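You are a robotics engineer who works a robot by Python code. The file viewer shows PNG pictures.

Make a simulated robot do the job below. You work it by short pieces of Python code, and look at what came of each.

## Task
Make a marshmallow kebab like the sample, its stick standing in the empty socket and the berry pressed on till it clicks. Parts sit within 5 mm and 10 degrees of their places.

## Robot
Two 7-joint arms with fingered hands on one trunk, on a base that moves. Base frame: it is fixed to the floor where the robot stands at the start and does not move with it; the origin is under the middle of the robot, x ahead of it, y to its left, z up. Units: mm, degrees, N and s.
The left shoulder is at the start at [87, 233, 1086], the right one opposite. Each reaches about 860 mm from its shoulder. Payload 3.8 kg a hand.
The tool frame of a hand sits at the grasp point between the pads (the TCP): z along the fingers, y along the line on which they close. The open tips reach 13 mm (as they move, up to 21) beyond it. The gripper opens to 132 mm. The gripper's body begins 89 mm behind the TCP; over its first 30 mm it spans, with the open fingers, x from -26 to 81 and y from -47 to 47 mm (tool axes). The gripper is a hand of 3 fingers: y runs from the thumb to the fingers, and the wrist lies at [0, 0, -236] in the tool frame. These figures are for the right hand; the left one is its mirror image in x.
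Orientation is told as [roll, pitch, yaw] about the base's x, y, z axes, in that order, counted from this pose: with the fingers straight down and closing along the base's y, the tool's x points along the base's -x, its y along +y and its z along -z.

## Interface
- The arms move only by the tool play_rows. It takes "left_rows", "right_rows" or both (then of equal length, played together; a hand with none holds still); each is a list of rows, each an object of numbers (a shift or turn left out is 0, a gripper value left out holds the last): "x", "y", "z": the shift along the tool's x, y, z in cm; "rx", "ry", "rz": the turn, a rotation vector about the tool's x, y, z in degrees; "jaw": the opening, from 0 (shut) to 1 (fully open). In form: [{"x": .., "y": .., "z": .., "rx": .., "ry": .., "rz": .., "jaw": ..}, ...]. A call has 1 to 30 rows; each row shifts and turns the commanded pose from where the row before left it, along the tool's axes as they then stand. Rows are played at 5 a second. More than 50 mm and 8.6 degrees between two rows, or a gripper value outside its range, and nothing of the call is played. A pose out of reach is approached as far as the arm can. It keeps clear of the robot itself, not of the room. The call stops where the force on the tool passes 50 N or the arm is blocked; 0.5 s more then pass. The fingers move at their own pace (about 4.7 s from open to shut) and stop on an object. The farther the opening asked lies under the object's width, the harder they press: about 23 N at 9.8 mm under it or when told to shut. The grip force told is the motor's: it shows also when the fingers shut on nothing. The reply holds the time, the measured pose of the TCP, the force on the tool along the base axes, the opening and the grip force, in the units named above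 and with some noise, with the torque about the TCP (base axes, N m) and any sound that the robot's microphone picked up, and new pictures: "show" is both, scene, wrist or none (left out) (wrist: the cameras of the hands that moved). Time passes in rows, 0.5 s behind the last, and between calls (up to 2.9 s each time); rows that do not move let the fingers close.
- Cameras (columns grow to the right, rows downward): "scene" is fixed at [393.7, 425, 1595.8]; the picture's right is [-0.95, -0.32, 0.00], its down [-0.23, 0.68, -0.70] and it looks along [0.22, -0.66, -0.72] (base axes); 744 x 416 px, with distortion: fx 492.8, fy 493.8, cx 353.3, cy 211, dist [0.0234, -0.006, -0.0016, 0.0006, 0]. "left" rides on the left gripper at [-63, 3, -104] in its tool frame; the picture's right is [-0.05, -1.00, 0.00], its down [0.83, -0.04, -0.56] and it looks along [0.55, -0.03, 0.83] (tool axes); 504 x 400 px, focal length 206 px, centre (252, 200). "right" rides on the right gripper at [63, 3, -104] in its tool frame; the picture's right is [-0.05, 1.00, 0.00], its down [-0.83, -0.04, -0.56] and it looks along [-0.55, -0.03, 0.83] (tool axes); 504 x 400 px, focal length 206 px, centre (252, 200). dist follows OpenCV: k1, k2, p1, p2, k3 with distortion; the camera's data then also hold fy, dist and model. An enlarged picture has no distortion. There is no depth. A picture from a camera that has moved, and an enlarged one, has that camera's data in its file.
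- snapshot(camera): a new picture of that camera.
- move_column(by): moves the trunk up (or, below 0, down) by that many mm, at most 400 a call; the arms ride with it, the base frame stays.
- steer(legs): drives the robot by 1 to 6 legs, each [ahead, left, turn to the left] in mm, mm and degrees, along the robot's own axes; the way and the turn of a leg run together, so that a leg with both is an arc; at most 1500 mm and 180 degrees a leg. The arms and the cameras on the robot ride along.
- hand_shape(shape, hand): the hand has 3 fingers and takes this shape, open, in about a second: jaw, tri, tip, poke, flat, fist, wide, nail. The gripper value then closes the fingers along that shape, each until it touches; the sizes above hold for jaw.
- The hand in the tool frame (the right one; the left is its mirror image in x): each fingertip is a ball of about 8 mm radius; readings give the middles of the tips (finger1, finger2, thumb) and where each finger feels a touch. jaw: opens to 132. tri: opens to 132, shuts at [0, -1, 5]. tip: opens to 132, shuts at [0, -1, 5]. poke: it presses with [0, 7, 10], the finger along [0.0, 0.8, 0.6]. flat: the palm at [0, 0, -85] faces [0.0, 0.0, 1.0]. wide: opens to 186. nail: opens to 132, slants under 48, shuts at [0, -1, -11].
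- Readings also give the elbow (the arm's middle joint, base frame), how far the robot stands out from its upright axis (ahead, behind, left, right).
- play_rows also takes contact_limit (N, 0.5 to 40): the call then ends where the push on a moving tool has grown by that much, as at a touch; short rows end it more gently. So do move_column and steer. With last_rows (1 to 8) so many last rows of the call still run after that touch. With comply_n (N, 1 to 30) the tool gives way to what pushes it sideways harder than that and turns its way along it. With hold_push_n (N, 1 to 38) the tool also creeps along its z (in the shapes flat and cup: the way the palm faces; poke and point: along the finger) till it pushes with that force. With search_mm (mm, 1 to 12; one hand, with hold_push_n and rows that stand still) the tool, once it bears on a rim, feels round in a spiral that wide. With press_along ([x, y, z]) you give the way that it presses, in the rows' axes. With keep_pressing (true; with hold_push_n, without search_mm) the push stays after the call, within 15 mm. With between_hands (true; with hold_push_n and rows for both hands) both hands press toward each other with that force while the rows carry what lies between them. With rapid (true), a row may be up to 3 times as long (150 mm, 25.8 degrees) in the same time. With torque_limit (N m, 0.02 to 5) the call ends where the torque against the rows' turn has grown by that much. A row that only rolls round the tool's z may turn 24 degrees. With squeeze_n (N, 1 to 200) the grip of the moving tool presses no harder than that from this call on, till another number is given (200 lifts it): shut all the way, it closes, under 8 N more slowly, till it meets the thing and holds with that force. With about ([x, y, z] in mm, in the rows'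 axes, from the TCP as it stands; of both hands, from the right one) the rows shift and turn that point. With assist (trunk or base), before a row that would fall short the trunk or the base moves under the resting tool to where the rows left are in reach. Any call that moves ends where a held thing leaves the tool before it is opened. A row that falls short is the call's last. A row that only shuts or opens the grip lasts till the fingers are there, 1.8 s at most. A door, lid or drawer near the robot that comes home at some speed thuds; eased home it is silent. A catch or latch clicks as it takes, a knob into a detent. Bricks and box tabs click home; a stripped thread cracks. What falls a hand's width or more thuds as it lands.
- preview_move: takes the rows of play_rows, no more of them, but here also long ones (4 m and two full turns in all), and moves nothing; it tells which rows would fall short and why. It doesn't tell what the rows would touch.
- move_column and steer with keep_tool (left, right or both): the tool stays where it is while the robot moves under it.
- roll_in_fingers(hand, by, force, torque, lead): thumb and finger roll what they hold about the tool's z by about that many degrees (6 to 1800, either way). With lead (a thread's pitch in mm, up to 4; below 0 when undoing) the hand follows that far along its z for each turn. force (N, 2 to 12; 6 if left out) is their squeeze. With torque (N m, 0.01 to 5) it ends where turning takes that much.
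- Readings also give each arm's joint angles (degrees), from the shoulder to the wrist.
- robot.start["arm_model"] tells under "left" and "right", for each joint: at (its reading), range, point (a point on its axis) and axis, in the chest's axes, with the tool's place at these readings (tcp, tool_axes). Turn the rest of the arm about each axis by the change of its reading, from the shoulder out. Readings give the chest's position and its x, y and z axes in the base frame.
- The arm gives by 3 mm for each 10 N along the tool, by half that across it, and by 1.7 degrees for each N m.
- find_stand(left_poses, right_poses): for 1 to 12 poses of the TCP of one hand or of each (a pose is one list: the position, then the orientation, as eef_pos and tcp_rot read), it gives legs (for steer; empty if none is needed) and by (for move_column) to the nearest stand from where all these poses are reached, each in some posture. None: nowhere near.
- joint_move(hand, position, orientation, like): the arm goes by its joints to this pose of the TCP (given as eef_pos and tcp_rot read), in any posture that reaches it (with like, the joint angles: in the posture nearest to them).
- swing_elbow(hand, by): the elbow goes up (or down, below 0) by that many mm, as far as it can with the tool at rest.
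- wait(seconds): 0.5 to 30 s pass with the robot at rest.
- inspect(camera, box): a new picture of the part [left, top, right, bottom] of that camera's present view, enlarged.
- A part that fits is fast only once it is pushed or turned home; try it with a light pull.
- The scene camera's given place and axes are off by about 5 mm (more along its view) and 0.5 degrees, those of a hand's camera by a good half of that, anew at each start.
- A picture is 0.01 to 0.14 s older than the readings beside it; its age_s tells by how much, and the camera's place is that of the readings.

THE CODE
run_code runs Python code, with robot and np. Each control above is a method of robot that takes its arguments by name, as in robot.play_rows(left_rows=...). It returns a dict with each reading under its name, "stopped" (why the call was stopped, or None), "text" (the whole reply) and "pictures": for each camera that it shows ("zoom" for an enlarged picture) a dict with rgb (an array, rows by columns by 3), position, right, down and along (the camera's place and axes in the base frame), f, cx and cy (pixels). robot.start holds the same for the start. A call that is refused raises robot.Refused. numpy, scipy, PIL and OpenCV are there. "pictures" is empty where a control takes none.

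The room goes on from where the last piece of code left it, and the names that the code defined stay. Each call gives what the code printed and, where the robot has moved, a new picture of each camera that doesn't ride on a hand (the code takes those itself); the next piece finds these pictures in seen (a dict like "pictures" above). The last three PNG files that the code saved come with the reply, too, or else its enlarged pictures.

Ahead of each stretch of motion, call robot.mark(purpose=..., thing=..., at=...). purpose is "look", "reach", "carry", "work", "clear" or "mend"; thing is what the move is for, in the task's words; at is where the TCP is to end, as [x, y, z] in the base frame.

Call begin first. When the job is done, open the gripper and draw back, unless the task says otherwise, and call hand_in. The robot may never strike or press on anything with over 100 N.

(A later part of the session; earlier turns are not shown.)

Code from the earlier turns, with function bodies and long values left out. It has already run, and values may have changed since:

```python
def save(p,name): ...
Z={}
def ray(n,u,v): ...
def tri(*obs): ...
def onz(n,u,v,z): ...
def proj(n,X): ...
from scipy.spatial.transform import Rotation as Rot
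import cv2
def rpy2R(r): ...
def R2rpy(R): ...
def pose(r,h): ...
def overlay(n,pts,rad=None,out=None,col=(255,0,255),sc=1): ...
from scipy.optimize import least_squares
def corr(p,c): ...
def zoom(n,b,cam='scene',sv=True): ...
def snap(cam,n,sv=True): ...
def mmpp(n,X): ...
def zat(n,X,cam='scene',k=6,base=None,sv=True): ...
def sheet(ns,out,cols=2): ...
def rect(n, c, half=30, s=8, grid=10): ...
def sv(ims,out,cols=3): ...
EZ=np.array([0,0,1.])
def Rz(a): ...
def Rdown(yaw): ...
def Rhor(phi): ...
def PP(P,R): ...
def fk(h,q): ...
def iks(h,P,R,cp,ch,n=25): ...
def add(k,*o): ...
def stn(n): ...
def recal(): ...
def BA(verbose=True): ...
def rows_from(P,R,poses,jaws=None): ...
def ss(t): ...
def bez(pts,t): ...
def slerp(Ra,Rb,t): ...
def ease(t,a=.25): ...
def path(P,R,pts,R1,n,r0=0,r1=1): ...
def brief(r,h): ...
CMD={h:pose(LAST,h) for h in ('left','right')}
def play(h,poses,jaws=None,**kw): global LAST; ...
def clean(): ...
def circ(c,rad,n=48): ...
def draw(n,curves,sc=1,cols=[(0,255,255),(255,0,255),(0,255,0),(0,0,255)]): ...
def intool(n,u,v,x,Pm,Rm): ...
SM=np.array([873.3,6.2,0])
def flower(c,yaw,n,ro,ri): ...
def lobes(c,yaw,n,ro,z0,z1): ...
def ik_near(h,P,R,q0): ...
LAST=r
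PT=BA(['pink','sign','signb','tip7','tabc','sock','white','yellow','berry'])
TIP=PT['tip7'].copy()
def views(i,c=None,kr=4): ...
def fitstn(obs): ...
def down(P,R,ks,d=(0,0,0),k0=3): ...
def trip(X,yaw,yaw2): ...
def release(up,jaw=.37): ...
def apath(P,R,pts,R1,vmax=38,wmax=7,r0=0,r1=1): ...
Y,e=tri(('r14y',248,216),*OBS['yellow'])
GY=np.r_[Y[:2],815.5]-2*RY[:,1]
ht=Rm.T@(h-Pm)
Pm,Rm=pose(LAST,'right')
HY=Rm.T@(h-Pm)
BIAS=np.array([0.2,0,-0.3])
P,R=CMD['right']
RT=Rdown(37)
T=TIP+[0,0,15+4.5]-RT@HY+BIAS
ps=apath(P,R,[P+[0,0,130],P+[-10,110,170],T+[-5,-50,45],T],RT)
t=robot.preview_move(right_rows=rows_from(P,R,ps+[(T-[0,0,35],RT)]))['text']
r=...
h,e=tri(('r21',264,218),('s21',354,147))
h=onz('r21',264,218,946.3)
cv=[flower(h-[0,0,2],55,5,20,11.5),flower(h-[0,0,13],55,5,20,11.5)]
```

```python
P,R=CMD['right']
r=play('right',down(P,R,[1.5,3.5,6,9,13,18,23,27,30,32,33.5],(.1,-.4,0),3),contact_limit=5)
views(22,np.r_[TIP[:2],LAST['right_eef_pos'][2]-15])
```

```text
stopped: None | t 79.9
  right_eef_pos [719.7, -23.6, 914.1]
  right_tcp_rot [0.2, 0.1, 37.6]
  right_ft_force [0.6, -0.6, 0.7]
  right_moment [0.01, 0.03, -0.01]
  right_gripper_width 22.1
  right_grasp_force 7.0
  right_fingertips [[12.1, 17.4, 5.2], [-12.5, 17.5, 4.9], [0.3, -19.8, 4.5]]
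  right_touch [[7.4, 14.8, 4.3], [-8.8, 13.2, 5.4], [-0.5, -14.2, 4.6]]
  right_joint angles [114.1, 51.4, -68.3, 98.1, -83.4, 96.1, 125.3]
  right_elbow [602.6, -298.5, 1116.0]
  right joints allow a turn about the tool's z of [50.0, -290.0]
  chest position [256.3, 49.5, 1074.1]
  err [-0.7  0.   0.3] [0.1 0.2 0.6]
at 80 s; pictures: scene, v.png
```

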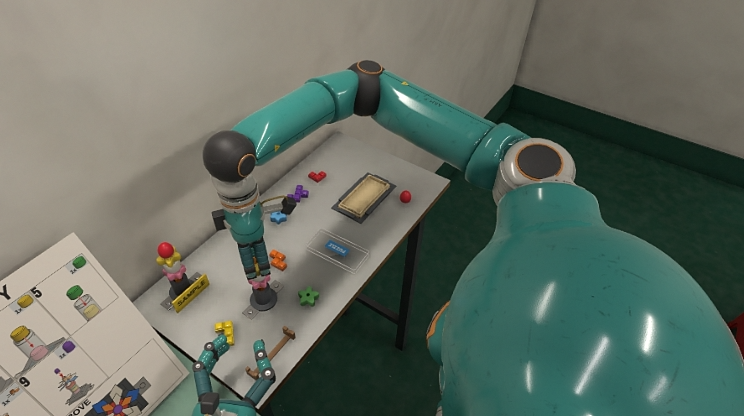

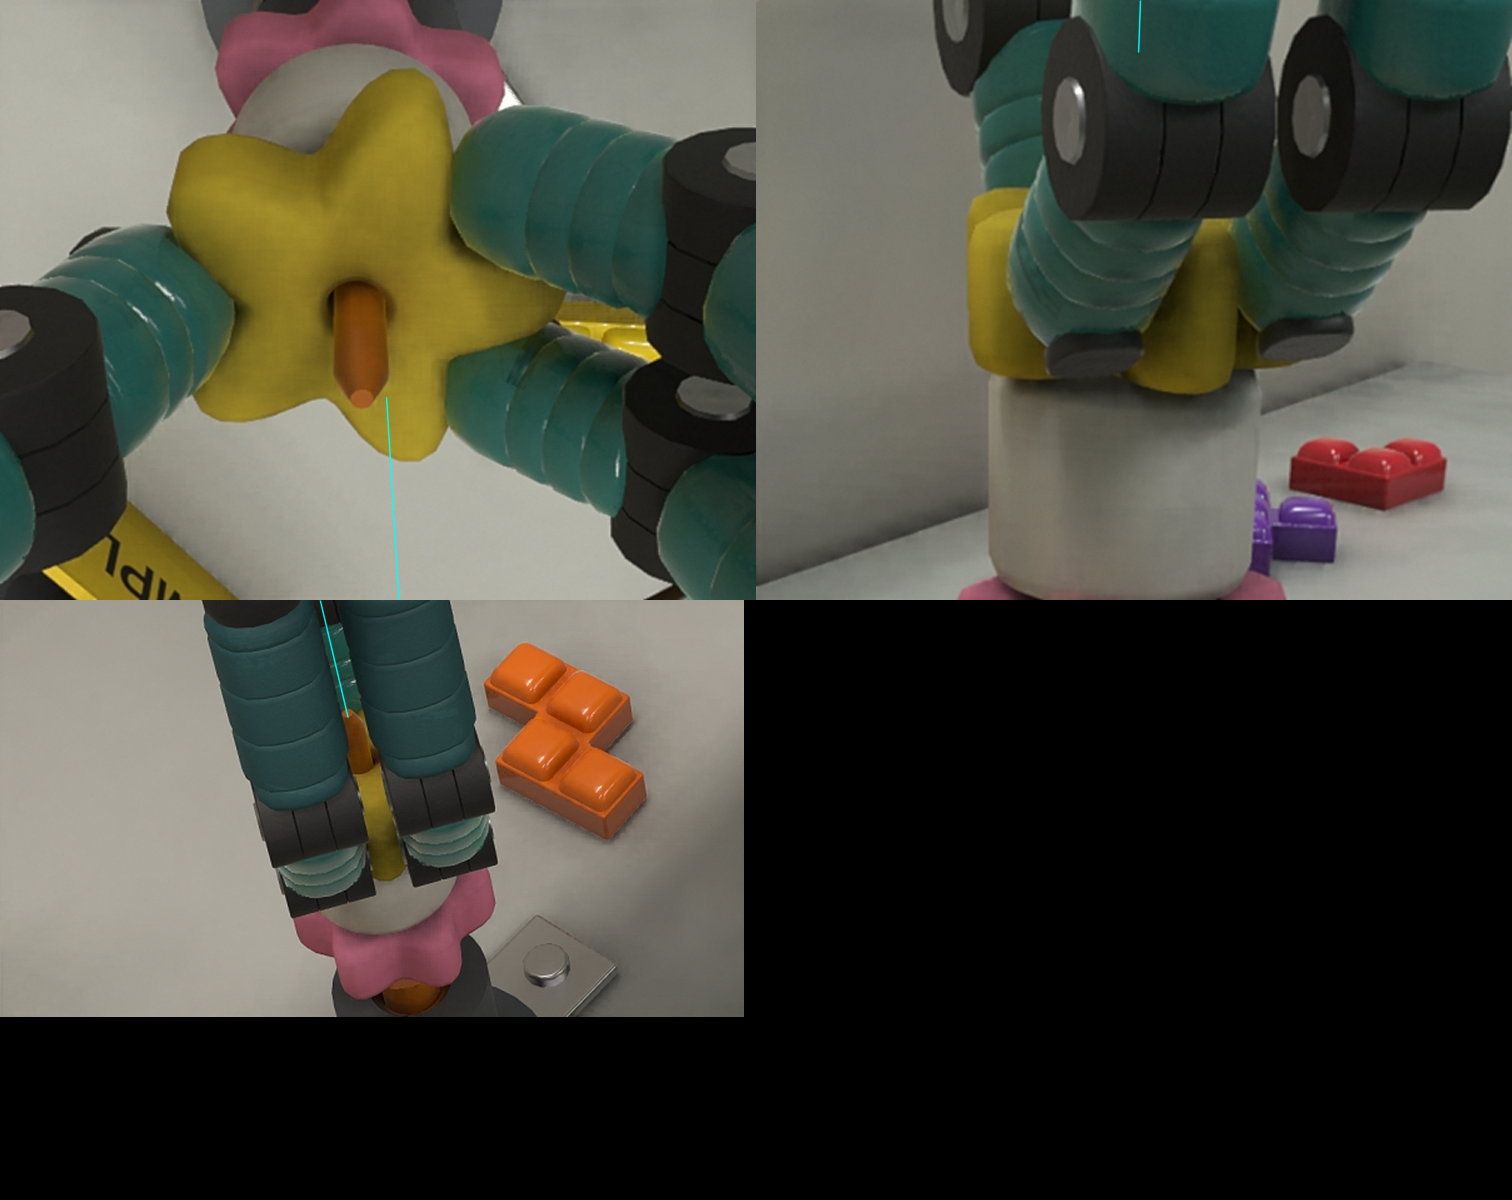

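```python
THING='yellow marshmallow';r=release(38,.33)
P,R=CMD['right'];Bc=PT['berry'];GB=np.r_[Bc[:2],817]-2*R[:,1]
ps=apath(P,R,[P+[-30,-110,10],GB+[25,30,130],GB+[-1,1.5,42]],R)
t=robot.preview_move(right_rows=rows_from(P,R,ps+[(GB,R),(GB+[0,0,60],R),(TIP+[0,0,35],R)]))['text'];print(t)
def side(n,c,half=25,s=10):
    d=np.array(c)-Z[n]['position'];d[2]=0;d/=np.linalg.norm(d);e=np.cross(d,EZ);N=int(2*half*s);ii,jj=np.mgrid[0:N,0:N]
    X=np.array(c)+(jj/s-half)[...,None]*e+(half-ii/s)[...,None]*EZ
    uv=proj(n,X).astype(np.float32);im=cv2.remap(Z[n]['rgb'],uv[...,0],uv[...,1],cv2.INTER_CUBIC);ov=im.copy()
    for g in np.arange(-(half//5)*5,half+1,5):
        k=int((half+g)*s);cv2.line(ov,(k,0),(k,N),(0,255,255) if g else (0,0,255),1);cv2.line(ov,(0,k),(N,k),(0,255,255) if g else (0,0,255),1)
    return cv2.addWeighted(im,.65,ov,.35,0)
if t.startswith('every') and not r['stopped']:
    robot.mark(purpose='reach',thing='berry',at=GB.tolist())
    r=play('right',ps)
    snap('right','R23');zat('r23',Bc,'right',k=4,sv=False);zat('s23',GB+[0,0,20],k=8,sv=False);zat('l23',TIP-[0,0,30],'left',k=4,sv=False);zat('l23b',Bc+[0,0,15],'left',k=10,sv=False)
    sv([Z['r23']['rgb'],Z['l23']['rgb'],Z['s23']['rgb'][:,120:620],side('l7s',SM+[0,0,930]),side('l23b',np.r_[Bc[:2],815]),side('l23',np.r_[TIP[:2],915])],'sh1.png',3)
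```

```text
stopped: None | t 82.5
  right_eef_pos [719.9, -24.6, 952.4]
  right_tcp_rot [0.1, 0.1, 37.4]
  right_ft_force [0.5, -0.9, -0.3]
  right_moment [0.0, -0.04, 0.01]
  right_gripper_width 44.0
  right_grasp_force 0.0
  right_fingertips [[12.1, 30.0, 5.8], [-12.6, 29.6, 4.6], [-0.7, -29.9, 3.3]]
  right_joint angles [117.5, 51.6, -66.5, 96.3, -80.3, 99.6, 124.9]
  right_elbow [604.4, -295.3, 1133.0]
  right joints allow a turn about the tool's z of [50.0, -290.0]
  chest position [256.3, 49.5, 1074.1]
  err [-0.5 -1.   0.6] [0.  0.1 0.4]
every row is in reach
right fingertips at the last pose, as now bent (base frame): [[689.0, -8.0, 958.0], [708.0, 7.0, 958.0], [734.0, -48.0, 959.0]]
stopped: None | t 86.0
  right_eef_pos [523.3, -369.5, 861.0]
  right_tcp_rot [-0.4, 0.3, 37.4]
  right_ft_force [0.5, -0.3, 0.1]
  right_moment [-0.02, 0.0, 0.02]
  right_gripper_width 44.0
  right_grasp_force 0.0
  right_fingertips [[12.1, 30.0, 5.8], [-12.6, 29.6, 4.6], [-0.7, -29.9, 3.3]]
  right_joint angles [91.0, 128.0, -76.9, 136.2, -78.0, 68.7, 82.8]
  right_elbow [266.1, -486.0, 1200.5]
  right joints allow a turn about the tool's z of [90.0, -250.0]
  chest position [256.4, 49.5, 1073.7]
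  err [ 0.8 -3.9  2. ] [-0.5 -0.   0.4]
at 86 s; pictures: scene, R23.png, sh1.png
```

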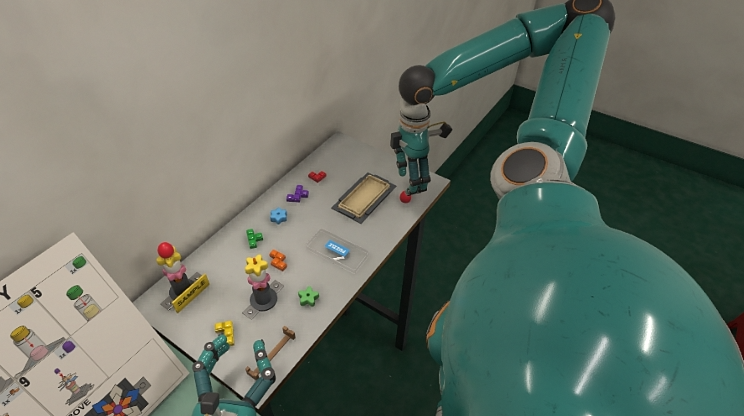

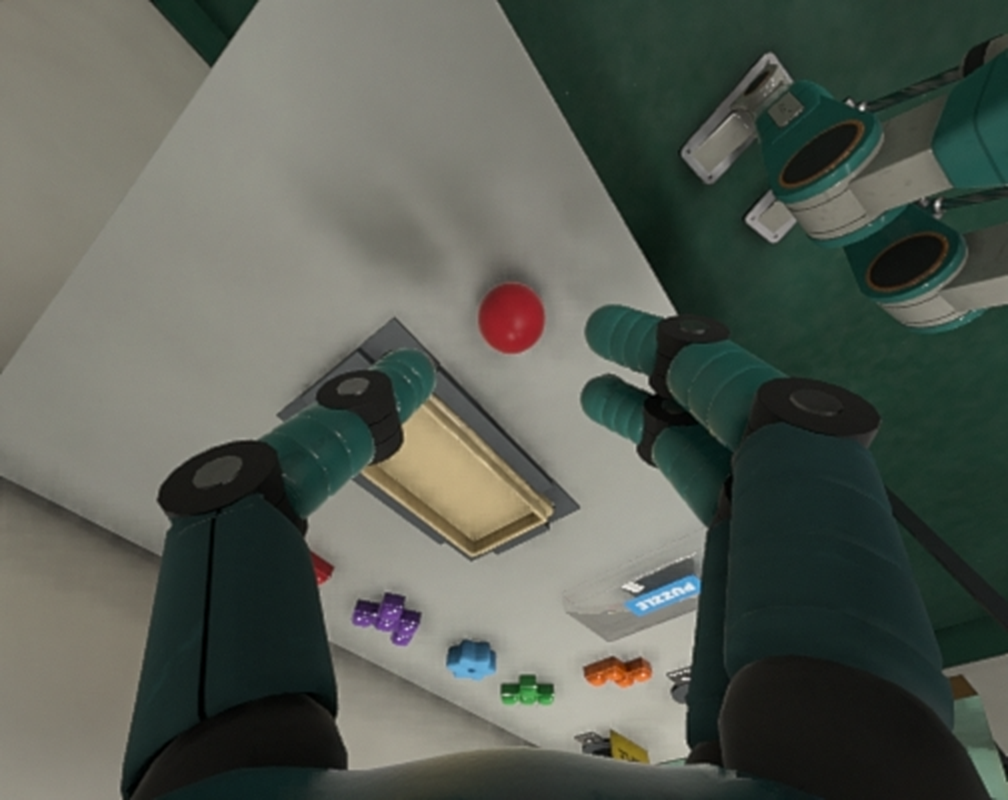

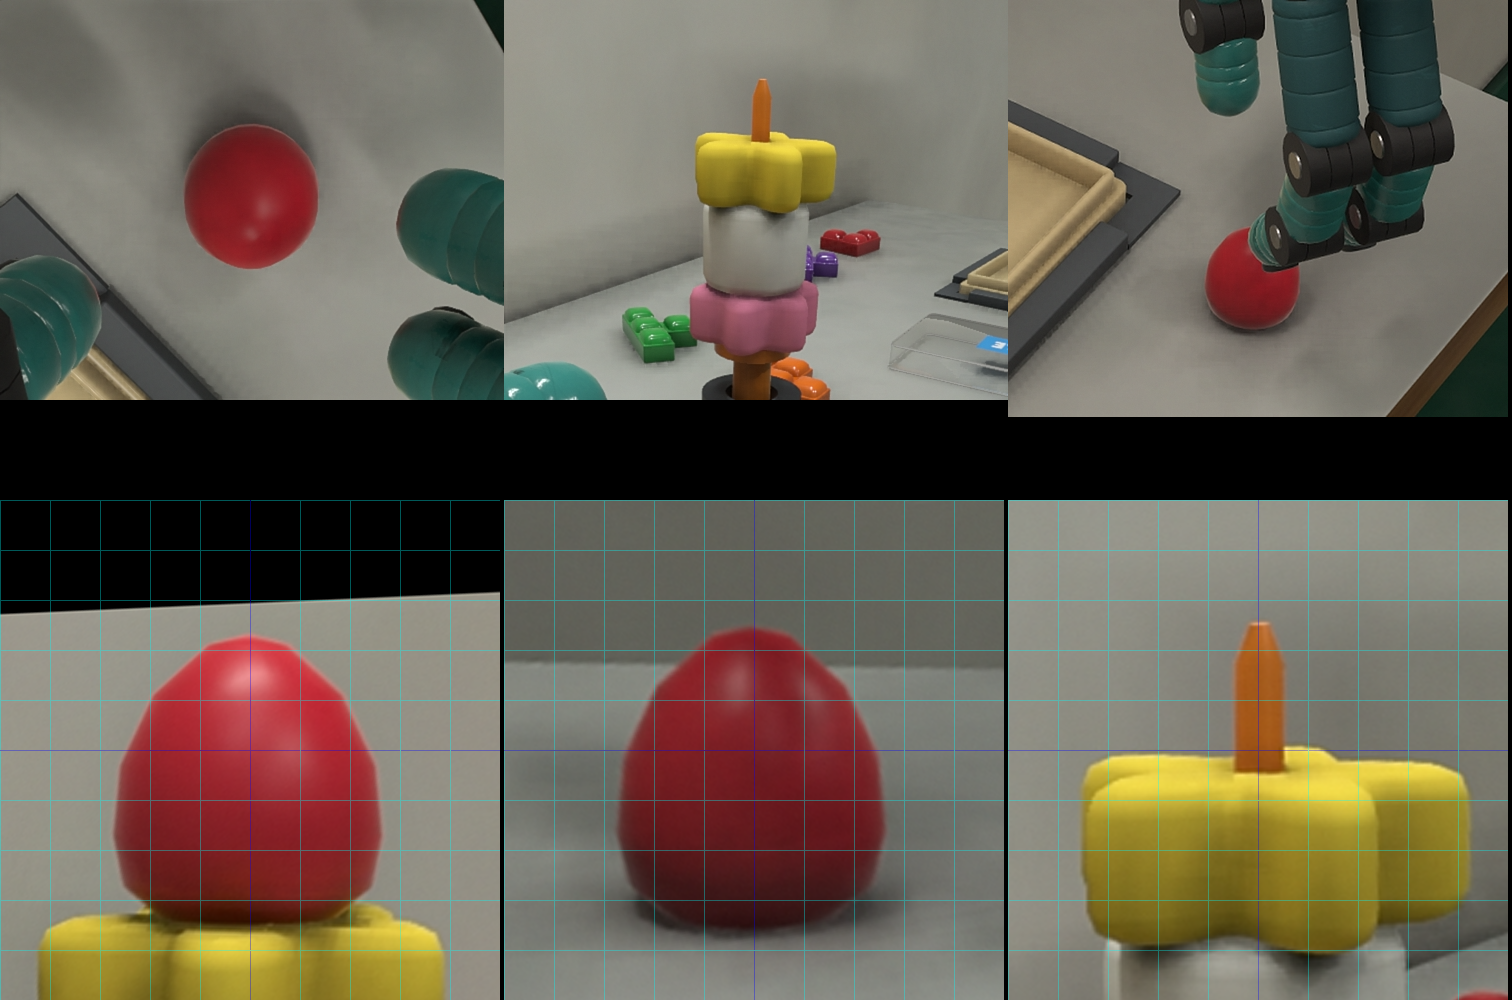

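```python
PROF=[(0,9.3),(3.2,12.3),(8.6,13.3),(15.3,12.7),(22.4,9.6),(27.4,4.2),(28.5,.1)]
def berry_pts(b,ax=np.array([0,0.])):
    Rr=Rot.from_rotvec(np.radians([ax[0],ax[1],0])).as_matrix()
    return np.array(b)+np.concatenate([circ([0,0,z],rr,36) for z,rr in PROF])@Rr.T
def redmask(n):
    a=Z[n]['rgb'].astype(float);m=((a[...,0]>1.7*a[...,1])&(a[...,0]>1.6*a[...,2])&(a[...,1]<a[...,2]+12)&(a[...,0]>35)).astype(np.uint8)
    k,l,st,_=cv2.connectedComponentsWithStats(m);return l==1+np.argmax(st[1:,4])
def fit_berry(n,b0,angs=np.arange(0,360,15)):
    yy,xx=np.nonzero(redmask(n));D=np.stack([np.cos(np.radians(angs)),np.sin(np.radians(angs))]);sup=(np.stack([xx,yy],1)@D).max(0)+.5
    s=least_squares(lambda x:(proj(n,berry_pts([x[0],x[1],b0[2]]))@D).max(0)-sup,b0[:2]);print('res',np.abs(s.fun).max().round(1));return np.r_[s.x,b0[2]]
b=fit_berry('r23',np.r_[Bc[:2],800.5]);Pm,Rm=pose(LAST,'right');bt=Rm.T@(b-Pm);print(b,bt)
P,R=CMD['right'];T=P+R@(bt-[0,2.2,16.0])
r=play('right',path(P,R,[np.r_[T[:2],P[2]-12],T],R,6),[.28]*6,contact_limit=5)
zat('r24',Bc,'right',k=4,sv=False);zat('l24',Bc+[0,0,5],'left',k=10,sv=False)
b=fit_berry('r24',b);Pm,Rm=pose(LAST,'right');print(b,Rm.T@(b-Pm))
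sheet(['r24','l24'],'sh1.png',2)
```

```text
res 1.6
[ 522.6 -366.   800.5] [-1.9  3.6 60.5]
stopped: None | t 88.4
  right_eef_pos [523.9, -366.0, 816.3]
  right_tcp_rot [-0.4, 0.3, 37.4]
  right_ft_force [-0.4, 0.4, 0.4]
  right_moment [0.02, 0.02, -0.01]
  right_gripper_width 36.7
  right_grasp_force 0.0
  right_fingertips [[11.8, 26.8, 6.0], [-11.9, 27.0, 5.3], [-0.8, -28.1, 3.7]]
  right_joint angles [86.0, 123.8, -80.8, 136.3, -85.4, 61.6, 86.8]
  right_elbow [291.0, -490.1, 1192.1]
  right joints allow a turn about the tool's z of [80.0, -260.0]
  chest position [256.4, 49.5, 1073.7]
  err [ 0.8 -2.6  1.8] [-0.5 -0.   0.4]
res 4.0
[ 522.2 -368.3  800.5] [ 2.7 -0.6 15.8]
at 88 s; pictures: scene, sh1.png
```

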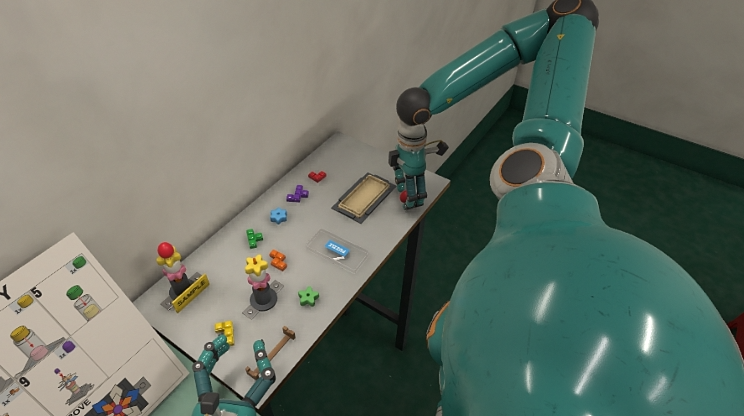

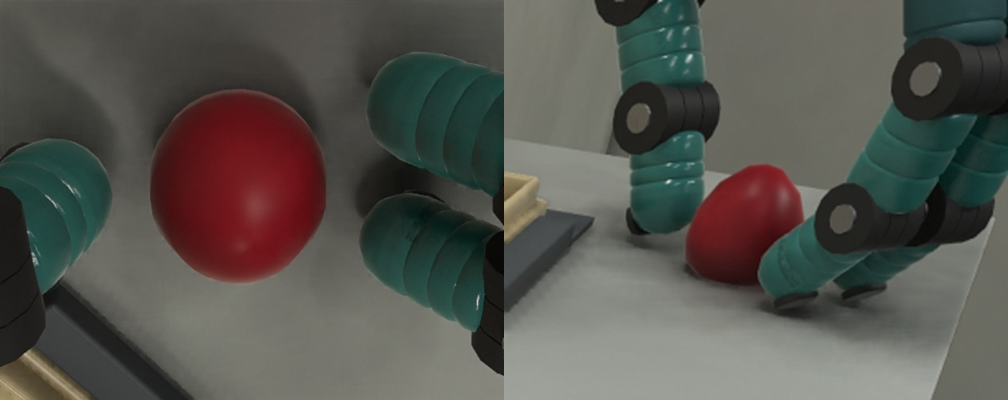

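```python
def fit_berry3(n,b0,angs=np.arange(0,360,15)):
    yy,xx=np.nonzero(redmask(n));D=np.stack([np.cos(np.radians(angs)),np.sin(np.radians(angs))]);sup=(np.stack([xx,yy],1)@D).max(0)+.5
    s=least_squares(lambda x:(proj(n,berry_pts(x))@D).max(0)-sup,b0);print('res',np.abs(s.fun).max().round(1));return s.x
print(fit_berry3('r23',b),fit_berry3('r24',b),Rm.T@(fit_berry3('r24',b)-Pm))
P,R=CMD['right'];T=P+R@np.array([1.8,-2.6,0])
r=play('right',[((P+T)/2,R),(T,R),(T,R),(T,R),(T,R),(T,R)],[.28,.25,0,0,0,0],squeeze_n=16)
zat('r25',Bc,'right',k=4,sv=False);zat('l25',Bc+[0,0,5],'left',k=10,sv=False)
b=fit_berry('r25',b);Pm,Rm=pose(LAST,'right');HB=Rm.T@(b-Pm);print(b,HB)
sheet(['r25','l25'],'sh1.png',2)
```

```text
res 1.3
res 2.4
res 2.4
[ 522.8 -365.9  799.9] [ 523.5 -367.3  797.7] [ 1.1 -0.7 18.6]
stopped: None | t 90.7
  right_eef_pos [524.3, -370.4, 815.9]
  right_tcp_rot [-0.4, 0.3, 37.4]
  right_ft_force [0.2, 0.8, 0.0]
  right_mean force [0.17, -0.24, 0.25]
  right_moment [-0.01, -0.01, 0.01]
  right_gripper_width 18.4
  right_grasp_force 11.2
  right_fingertips [[10.9, 16.5, 4.3], [-11.5, 17.7, 4.8], [0.2, -16.9, 3.9]]
  right_touch [[7.9, 11.5, 3.8], [-8.8, 12.3, 5.4], [-1.3, -11.1, 4.0]]
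  right_joint angles [85.9, 124.1, -81.0, 135.9, -85.2, 61.4, 86.0]
  right_elbow [288.5, -487.0, 1191.6]
  right joints allow a turn about the tool's z of [80.0, -250.0]
  chest position [256.4, 49.5, 1073.7]
  err [ 1.  -3.9  1.4] [-0.5 -0.   0.4]
res 7.0
[ 524.  -367.5  800.5] [-1.6  2.6 15.4]
at 91 s; pictures: scene, sh1.png
```

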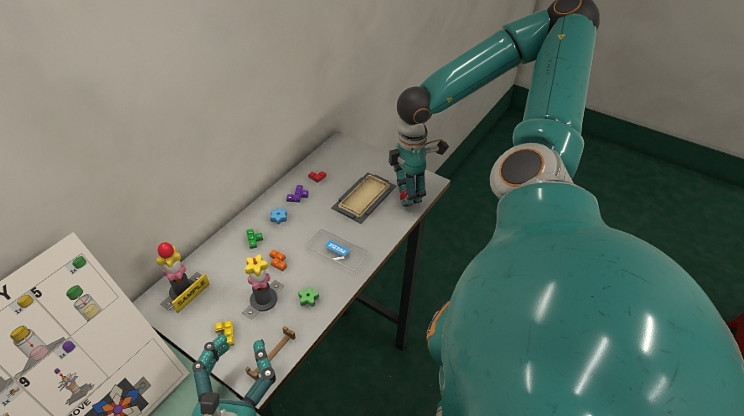

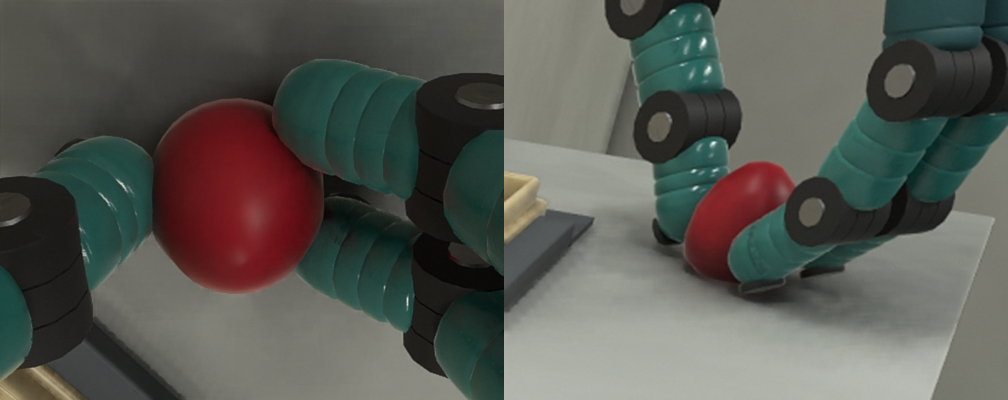

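```python
HB=np.array([-1.5,2.6,16.3])
P,R=CMD['right'];T=TIP+[0,0,5]-R@HB+np.array([.3,-.3,0])
ps=apath(P,R,[P+[0,0,130],P+[50,90,170],T+[-25,-45,45],T],R)
t=robot.preview_move(right_rows=rows_from(P,R,ps+[(T-[0,0,25],R)]))['text'];print(t)
if t.startswith('every'):
    robot.mark(purpose='carry',thing='berry',at=(T-[0,0,5]).tolist())
    r=play('right',ps);views(26)
    sv([side('l26',TIP+[0,0,12])],'t1.png')
```

```text
every row is in reach
right fingertips at the last pose, as now bent (base frame): [[698.0, -23.0, 920.0], [716.0, -6.0, 919.0], [727.0, -42.0, 920.0]]
stopped: None | t 94.9
  right_eef_pos [716.4, -27.7, 950.7]
  right_tcp_rot [-0.4, 0.3, 37.4]
  right_ft_force [0.5, -0.2, 0.2]
  right_moment [0.02, 0.01, 0.0]
  right_gripper_width 17.5
  right_grasp_force 10.9
  right_fingertips [[12.6, 15.9, 5.5], [-11.5, 17.7, 4.8], [0.2, -16.9, 3.9]]
  right_touch [[7.6, 11.5, 5.4], [-9.4, 12.4, 4.8], [-0.8, -11.2, 3.9]]
  right_joint angles [116.5, 51.7, -65.1, 97.2, -81.2, 100.6, 125.5]
  right_elbow [604.9, -293.7, 1124.4]
  right joints allow a turn about the tool's z of [50.0, -290.0]
  chest position [256.7, 49.9, 1072.3]
  err [-1.5 -1.2  1.9] [-0.5 -0.   0.4]
at 95 s; pictures: scene, v.png, t1.png
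```

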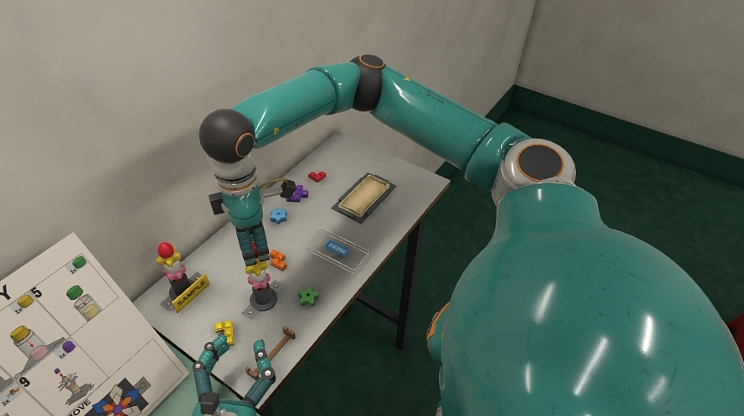

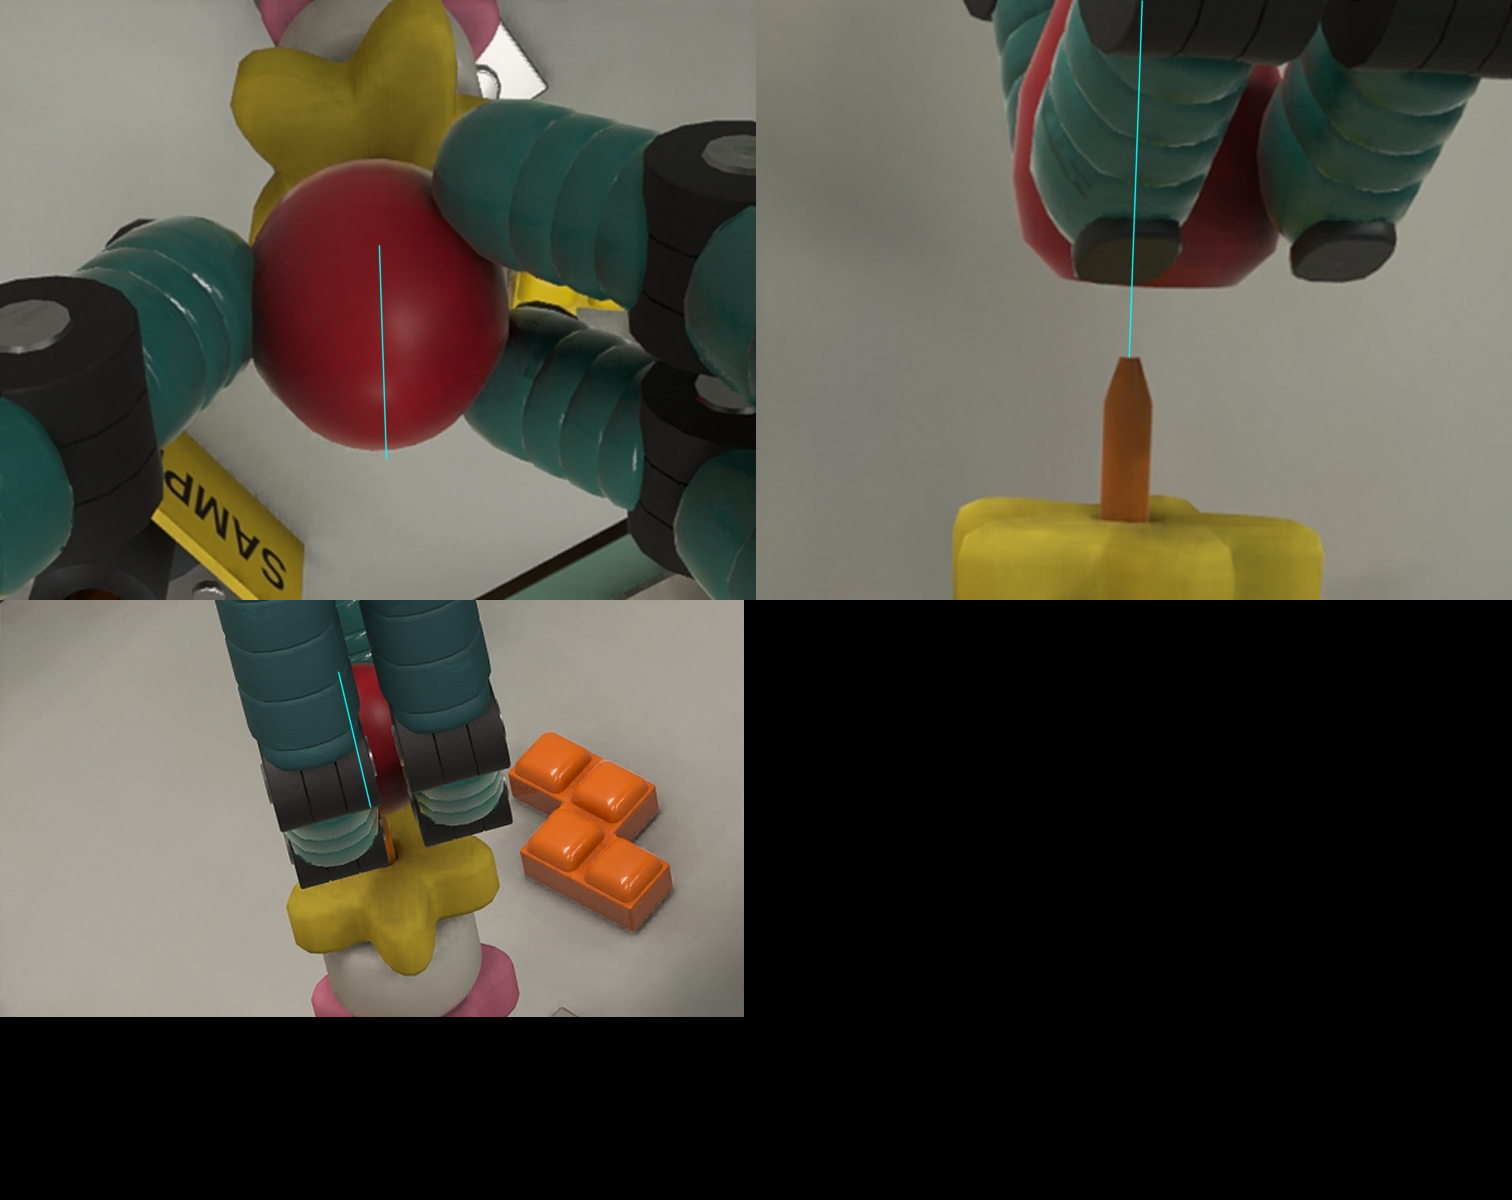

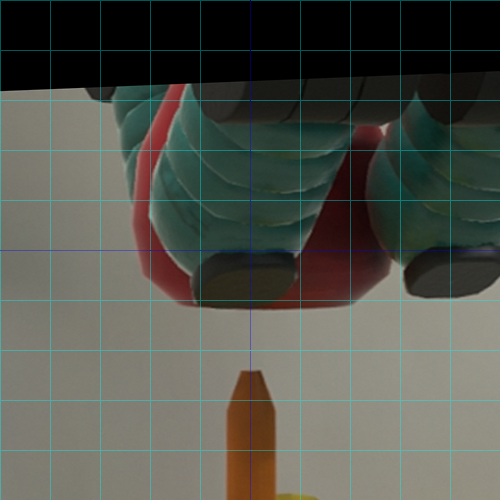

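```python
zat('r26b',TIP-[0,0,45],'right',k=3,sv=False)
bb=fit_berry('r26',TIP+[0,0,6.4],np.array([0,15,30,45,60,75,90,105,120,135,150,165,195,210,225,240,255,270,285]));print(bb-TIP)
ax=lambda z:np.r_[TIP[:2],z]
cv=[flower(ax(911),55,5,20,11.5),flower(ax(860),29,6,19,14),circ(ax(804),25),circ(ax(876),15),circ(PT['bolt1'],4),circ(PT['tabc4'],1),circ(PT['tabc'],1),circ(PT['tabc2'],1)]
sv([draw('r26b',cv,2.5)],'t1.png')
```

```text
res 3.8
[-1.5 -1.6  6.4]
at 95 s; pictures: t1.png
```

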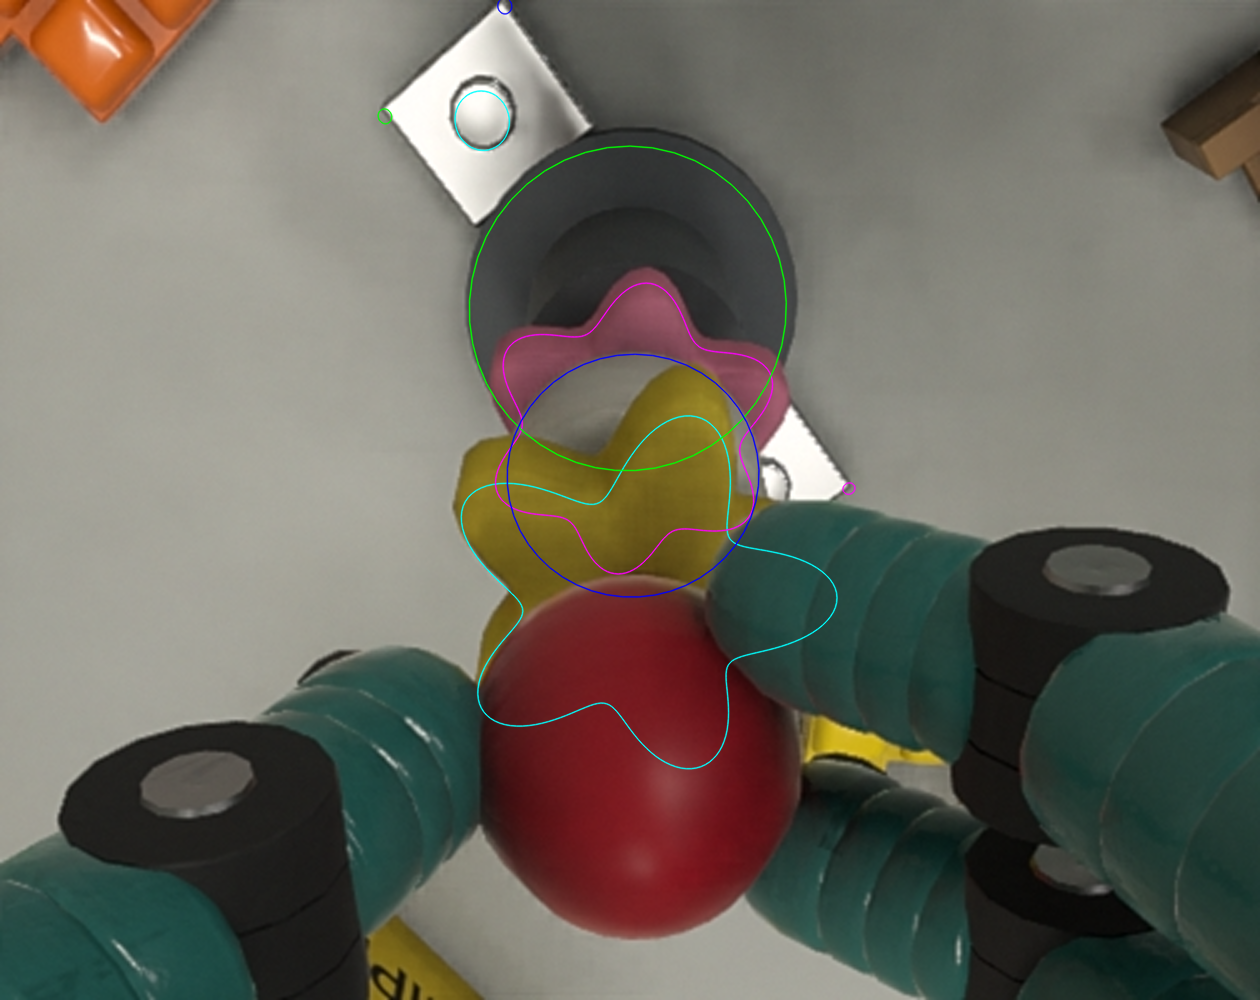

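```python
P,R=CMD['right']
robot.mark(purpose='work',thing='berry',at=(P+[1.4,1.5,-21]).tolist())
ps=down(P,R,[1.5,3,4.5,6,8,10,12.5,15,17.5,19.5,21],(1.4,1.5,0),3);PB=ps[-1][0].copy();RB=R
r=play('right',ps,contact_limit=6)
views(27)
```

```text
stopped: None | t 97.4
  right_eef_pos [718.5, -26.5, 929.7]
  right_tcp_rot [-0.4, 0.0, 37.4]
  right_ft_force [-0.4, 0.9, 0.8]
  right_moment [0.01, 0.04, 0.02]
  right_gripper_width 17.5
  right_grasp_force 11.3
  right_fingertips [[12.6, 15.9, 5.5], [-11.5, 17.7, 4.8], [0.2, -16.9, 3.9]]
  right_touch [[9.0, 11.1, 4.9], [-9.0, 13.3, 5.5], [-1.4, -10.9, 4.3]]
  right_joint angles [115.4, 51.6, -67.1, 98.0, -82.5, 98.1, 125.6]
  right_elbow [604.7, -298.2, 1119.8]
  right joints allow a turn about the tool's z of [50.0, -290.0]
  chest position [256.7, 50.0, 1072.0]
  heard snap
  err [-0.8 -1.5  1.9] [-0.3 -0.2  0.4]
at 97 s; pictures: scene, v.png
```

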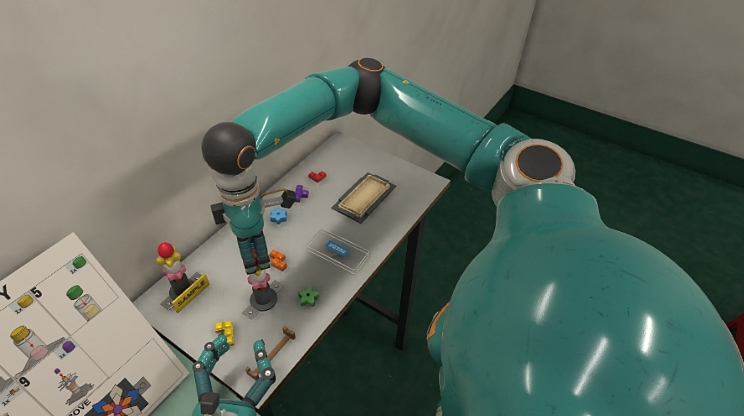

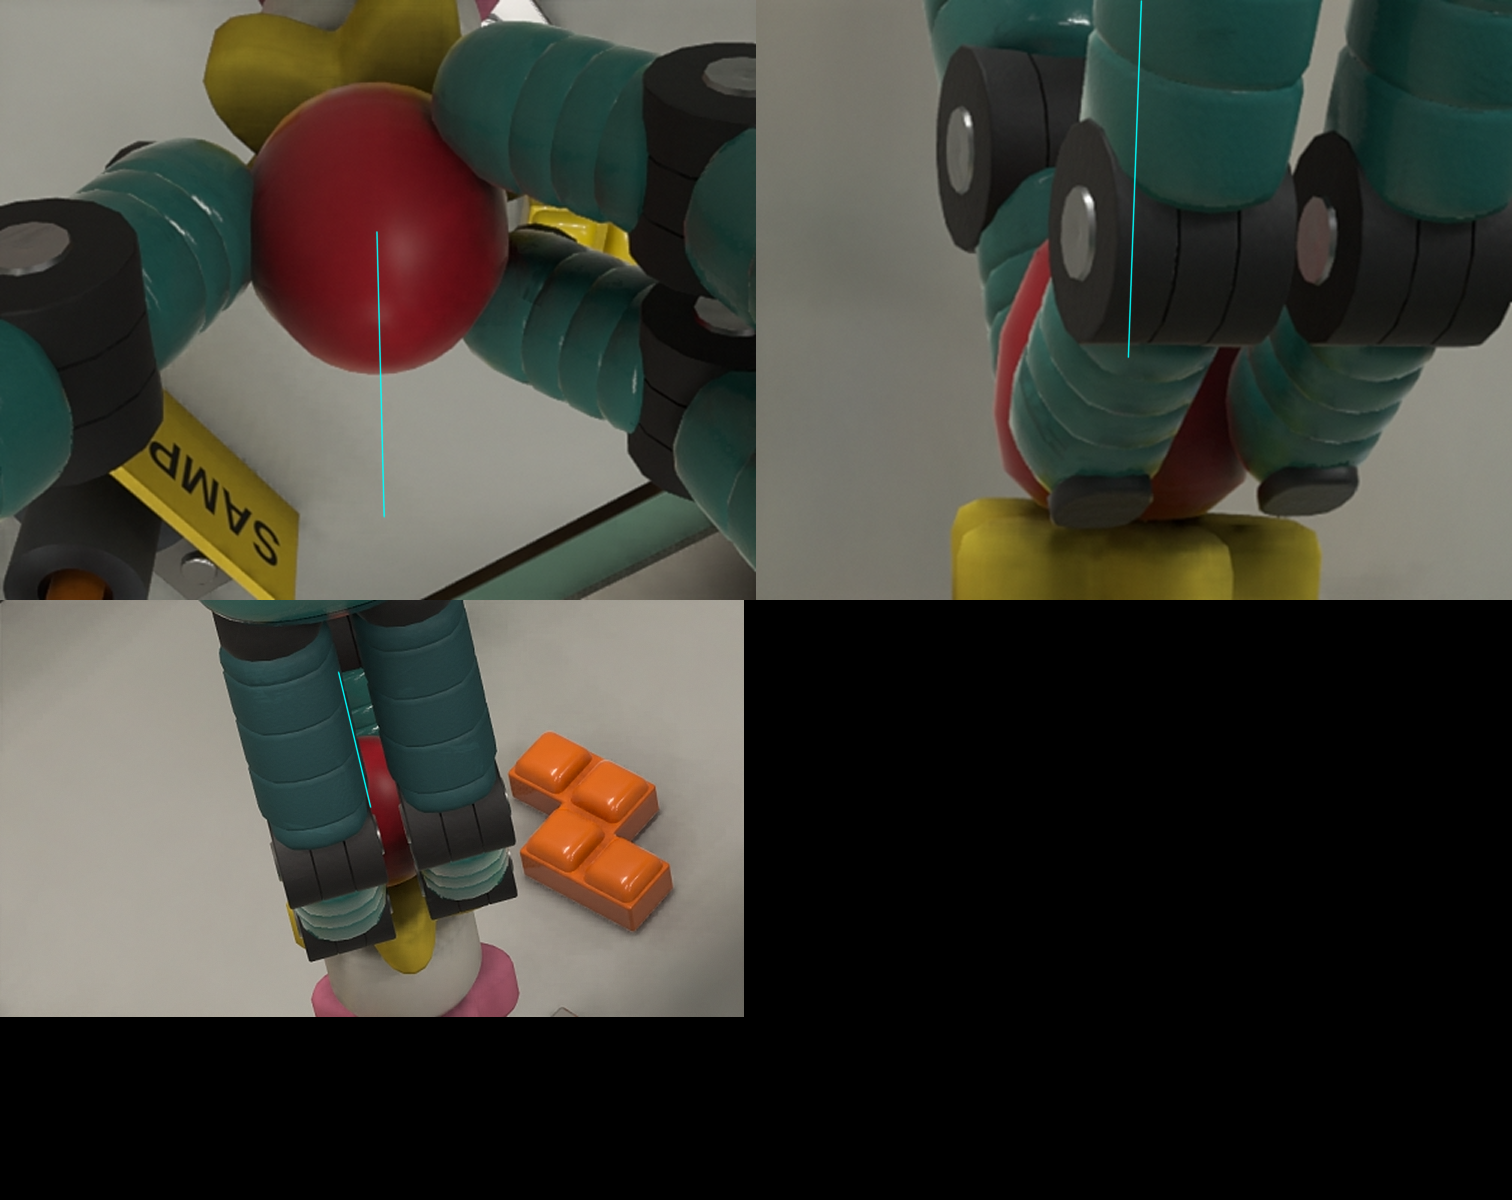

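```python
P,R=CMD['right']
zat('l27b',TIP-[0,0,45],'left',k=4.5,sv=False)
r=play('right',down(P,R,[1,2,2,2]),contact_limit=10)
zat('l28',TIP-[0,0,45],'left',k=4.5,sv=False)
r=play('right',down(P,R,[.5,-1,-1,-1,-1]))
zat('l29',TIP-[0,0,45],'left',k=4.5,sv=False)
sv([side(n,np.r_[TIP[:2],885],50,6)[:,100:500] for n in ['l27b','l28','l29']],'t1.png')
```

```text
stopped: None | t 98.5
  right_eef_pos [718.0, -27.3, 928.1]
  right_tcp_rot [-0.3, 0.1, 37.5]
  right_ft_force [-0.3, 1.0, 3.4]
  right_mean force [0.03, 0.95, 4.06]
  right_moment [0.06, 0.02, 0.02]
  right_gripper_width 17.6
  right_grasp_force 16.0
  right_fingertips [[11.6, 15.2, 3.4], [-12.3, 16.2, 5.2], [0.2, -16.9, 3.9]]
  right_touch [[7.8, 11.2, 4.4], [-9.3, 12.8, 5.3], [-1.3, -10.7, 4.0]]
  right_joint angles [115.2, 51.7, -67.0, 98.1, -82.6, 98.0, 125.5]
  right_elbow [603.4, -296.3, 1119.7]
  right joints allow a turn about the tool's z of [50.0, -290.0]
  chest position [256.6, 50.0, 1072.0]
  err [-1.3 -2.3  2.3] [-0.3 -0.1  0.5]
stopped: None | t 99.6
  right_eef_pos [718.0, -26.3, 929.2]
  right_tcp_rot [-0.3, 0.0, 37.5]
  right_ft_force [-0.3, -0.4, -0.4]
  right_mean force [-0.06, 0.09, -0.29]
  right_moment [0.04, 0.0, -0.03]
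  right_gripper_width 17.1
  right_grasp_force 11.0
  right_fingertips [[11.9, 15.3, 5.7], [-12.3, 16.2, 5.2], [-0.6, -18.0, 4.5]]
  right_touch [[7.9, 10.7, 5.2], [-8.1, 13.0, 4.7], [-1.6, -12.2, 3.7]]
  right_joint angles [115.4, 51.6, -67.0, 98.0, -82.5, 98.1, 125.6]
  right_elbow [604.6, -297.7, 1122.4]
  right joints allow a turn about the tool's z of [50.0, -290.0]
  chest position [256.8, 50.0, 1072.0]
  err [-1.3 -1.3  0.4] [-0.2 -0.2  0.5]
at 100 s; pictures: scene, t1.png
```

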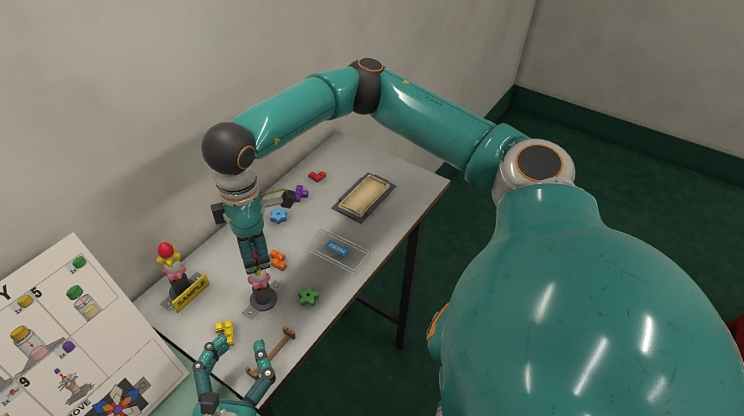

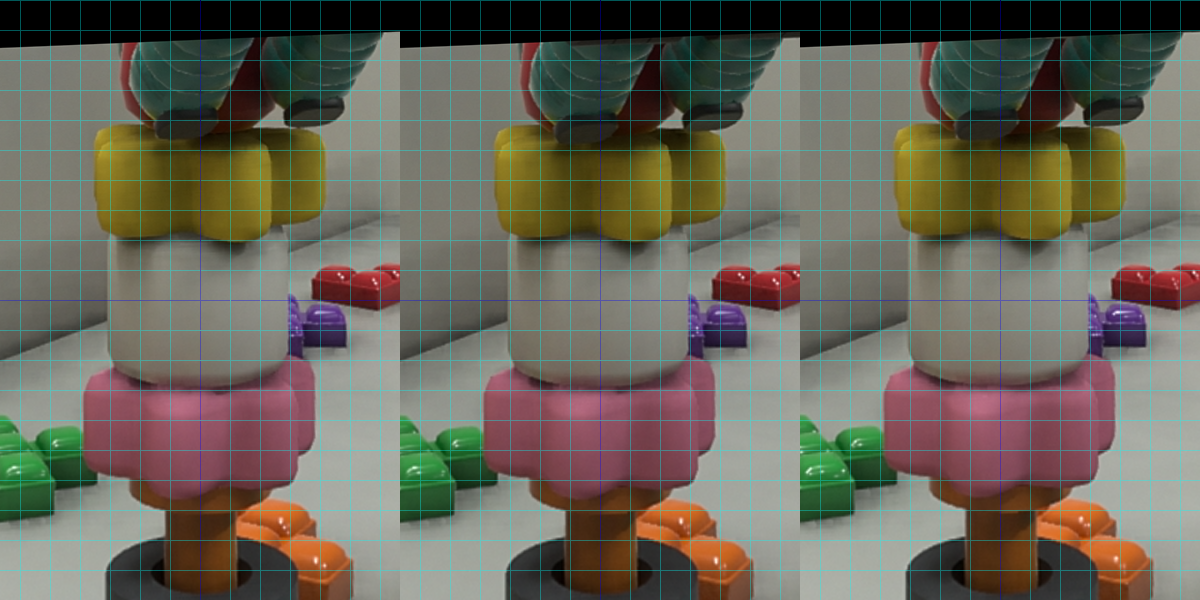

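```python
ims=[side(n,np.r_[TIP[:2],885],50,20).astype(float) for n in ['l27b','l28','l29']]
def edge(im,x0,x1,y0,y1,f):
    a=f(im[y0:y1,x0:x1]).mean(1);g=np.abs(np.gradient(cv2.GaussianBlur(a[:,None],(1,0),0,sigmaY=3)[:,0]));k=g.argmax();w=g[max(k-6,0):k+7]**2
    return (y0+(np.arange(max(k-6,0),max(k-6,0)+len(w))*w).sum()/w.sum())/20
k=20/6
for nm,(x0,x1,y0,y1),f in [('collar bottom',(140,150,497,515),lambda a:a[...,2]),('pink top',(95,104,360,385),lambda a:a[...,0]-a[...,1]),('pink bottom',(95,115,465,490),lambda a:a[...,1]),('star bottom',(295,315,212,235),lambda a:a[...,2])]:
    print(nm,[round(935-edge(im,int((x0+100)*k),int((x1+100)*k),int(y0*k),int(y1*k),f),2) for im in ims])
```

```text
collar bottom [np.float64(850.95), np.float64(851.01), np.float64(851.29)]
pink top [np.float64(873.1), np.float64(873.05), np.float64(873.24)]
pink bottom [np.float64(855.92), np.float64(855.95), np.float64(856.16)]
star bottom [np.float64(898.07), np.float64(898.06), np.float64(898.31)]
at 100 s; pictures: none, as the robot has not moved
```

```python
T=P+[-50,-80,95]
robot.mark(purpose='clear',thing='berry',at=T.tolist())
ps=[(P-[0,0,.3],R)]*5+apath(P,R,[P+[0,0,70],P+[0,0,90],T],R,25)
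r=play('right',ps,[None,None,.3,.35,.4]+[.7]*(len(ps)-5))
snap('left','L30');zat('l30',TIP-[0,0,35],'left',k=3.3,sv=False);zat('l30s',SM+[0,0,890],'left',k=3.3,sv=False);zoom('s30',[130,220,310,330]);
sv([side('l30',np.r_[TIP[:2],890],60,7)[:,200:640],side('l30s',SM+[0,0,890],60,7)[:,200:640]],'t1.png')
```

```text
stopped: None | t 104.1
  right_eef_pos [669.1, -107.3, 1024.4]
  right_tcp_rot [-0.3, 0.0, 37.5]
  right_ft_force [-0.9, -0.7, -0.1]
  right_moment [-0.01, 0.02, -0.02]
  right_gripper_width 90.9
  right_grasp_force 0.1
  right_fingertips [[11.8, 53.9, 5.0], [-12.1, 54.2, 6.4], [0.8, -54.8, 3.7]]
  right_joint angles [126.1, 69.3, -68.0, 107.9, -67.8, 102.0, 123.0]
  right_elbow [547.1, -370.0, 1187.3]
  right joints allow a turn about the tool's z of [50.0, -300.0]
  chest position [257.2, 49.9, 1074.2]
  err [-0.2 -2.3  1.6] [-0.2 -0.2  0.5]
at 104 s; pictures: scene, L30.png, s30.png, t1.png
```

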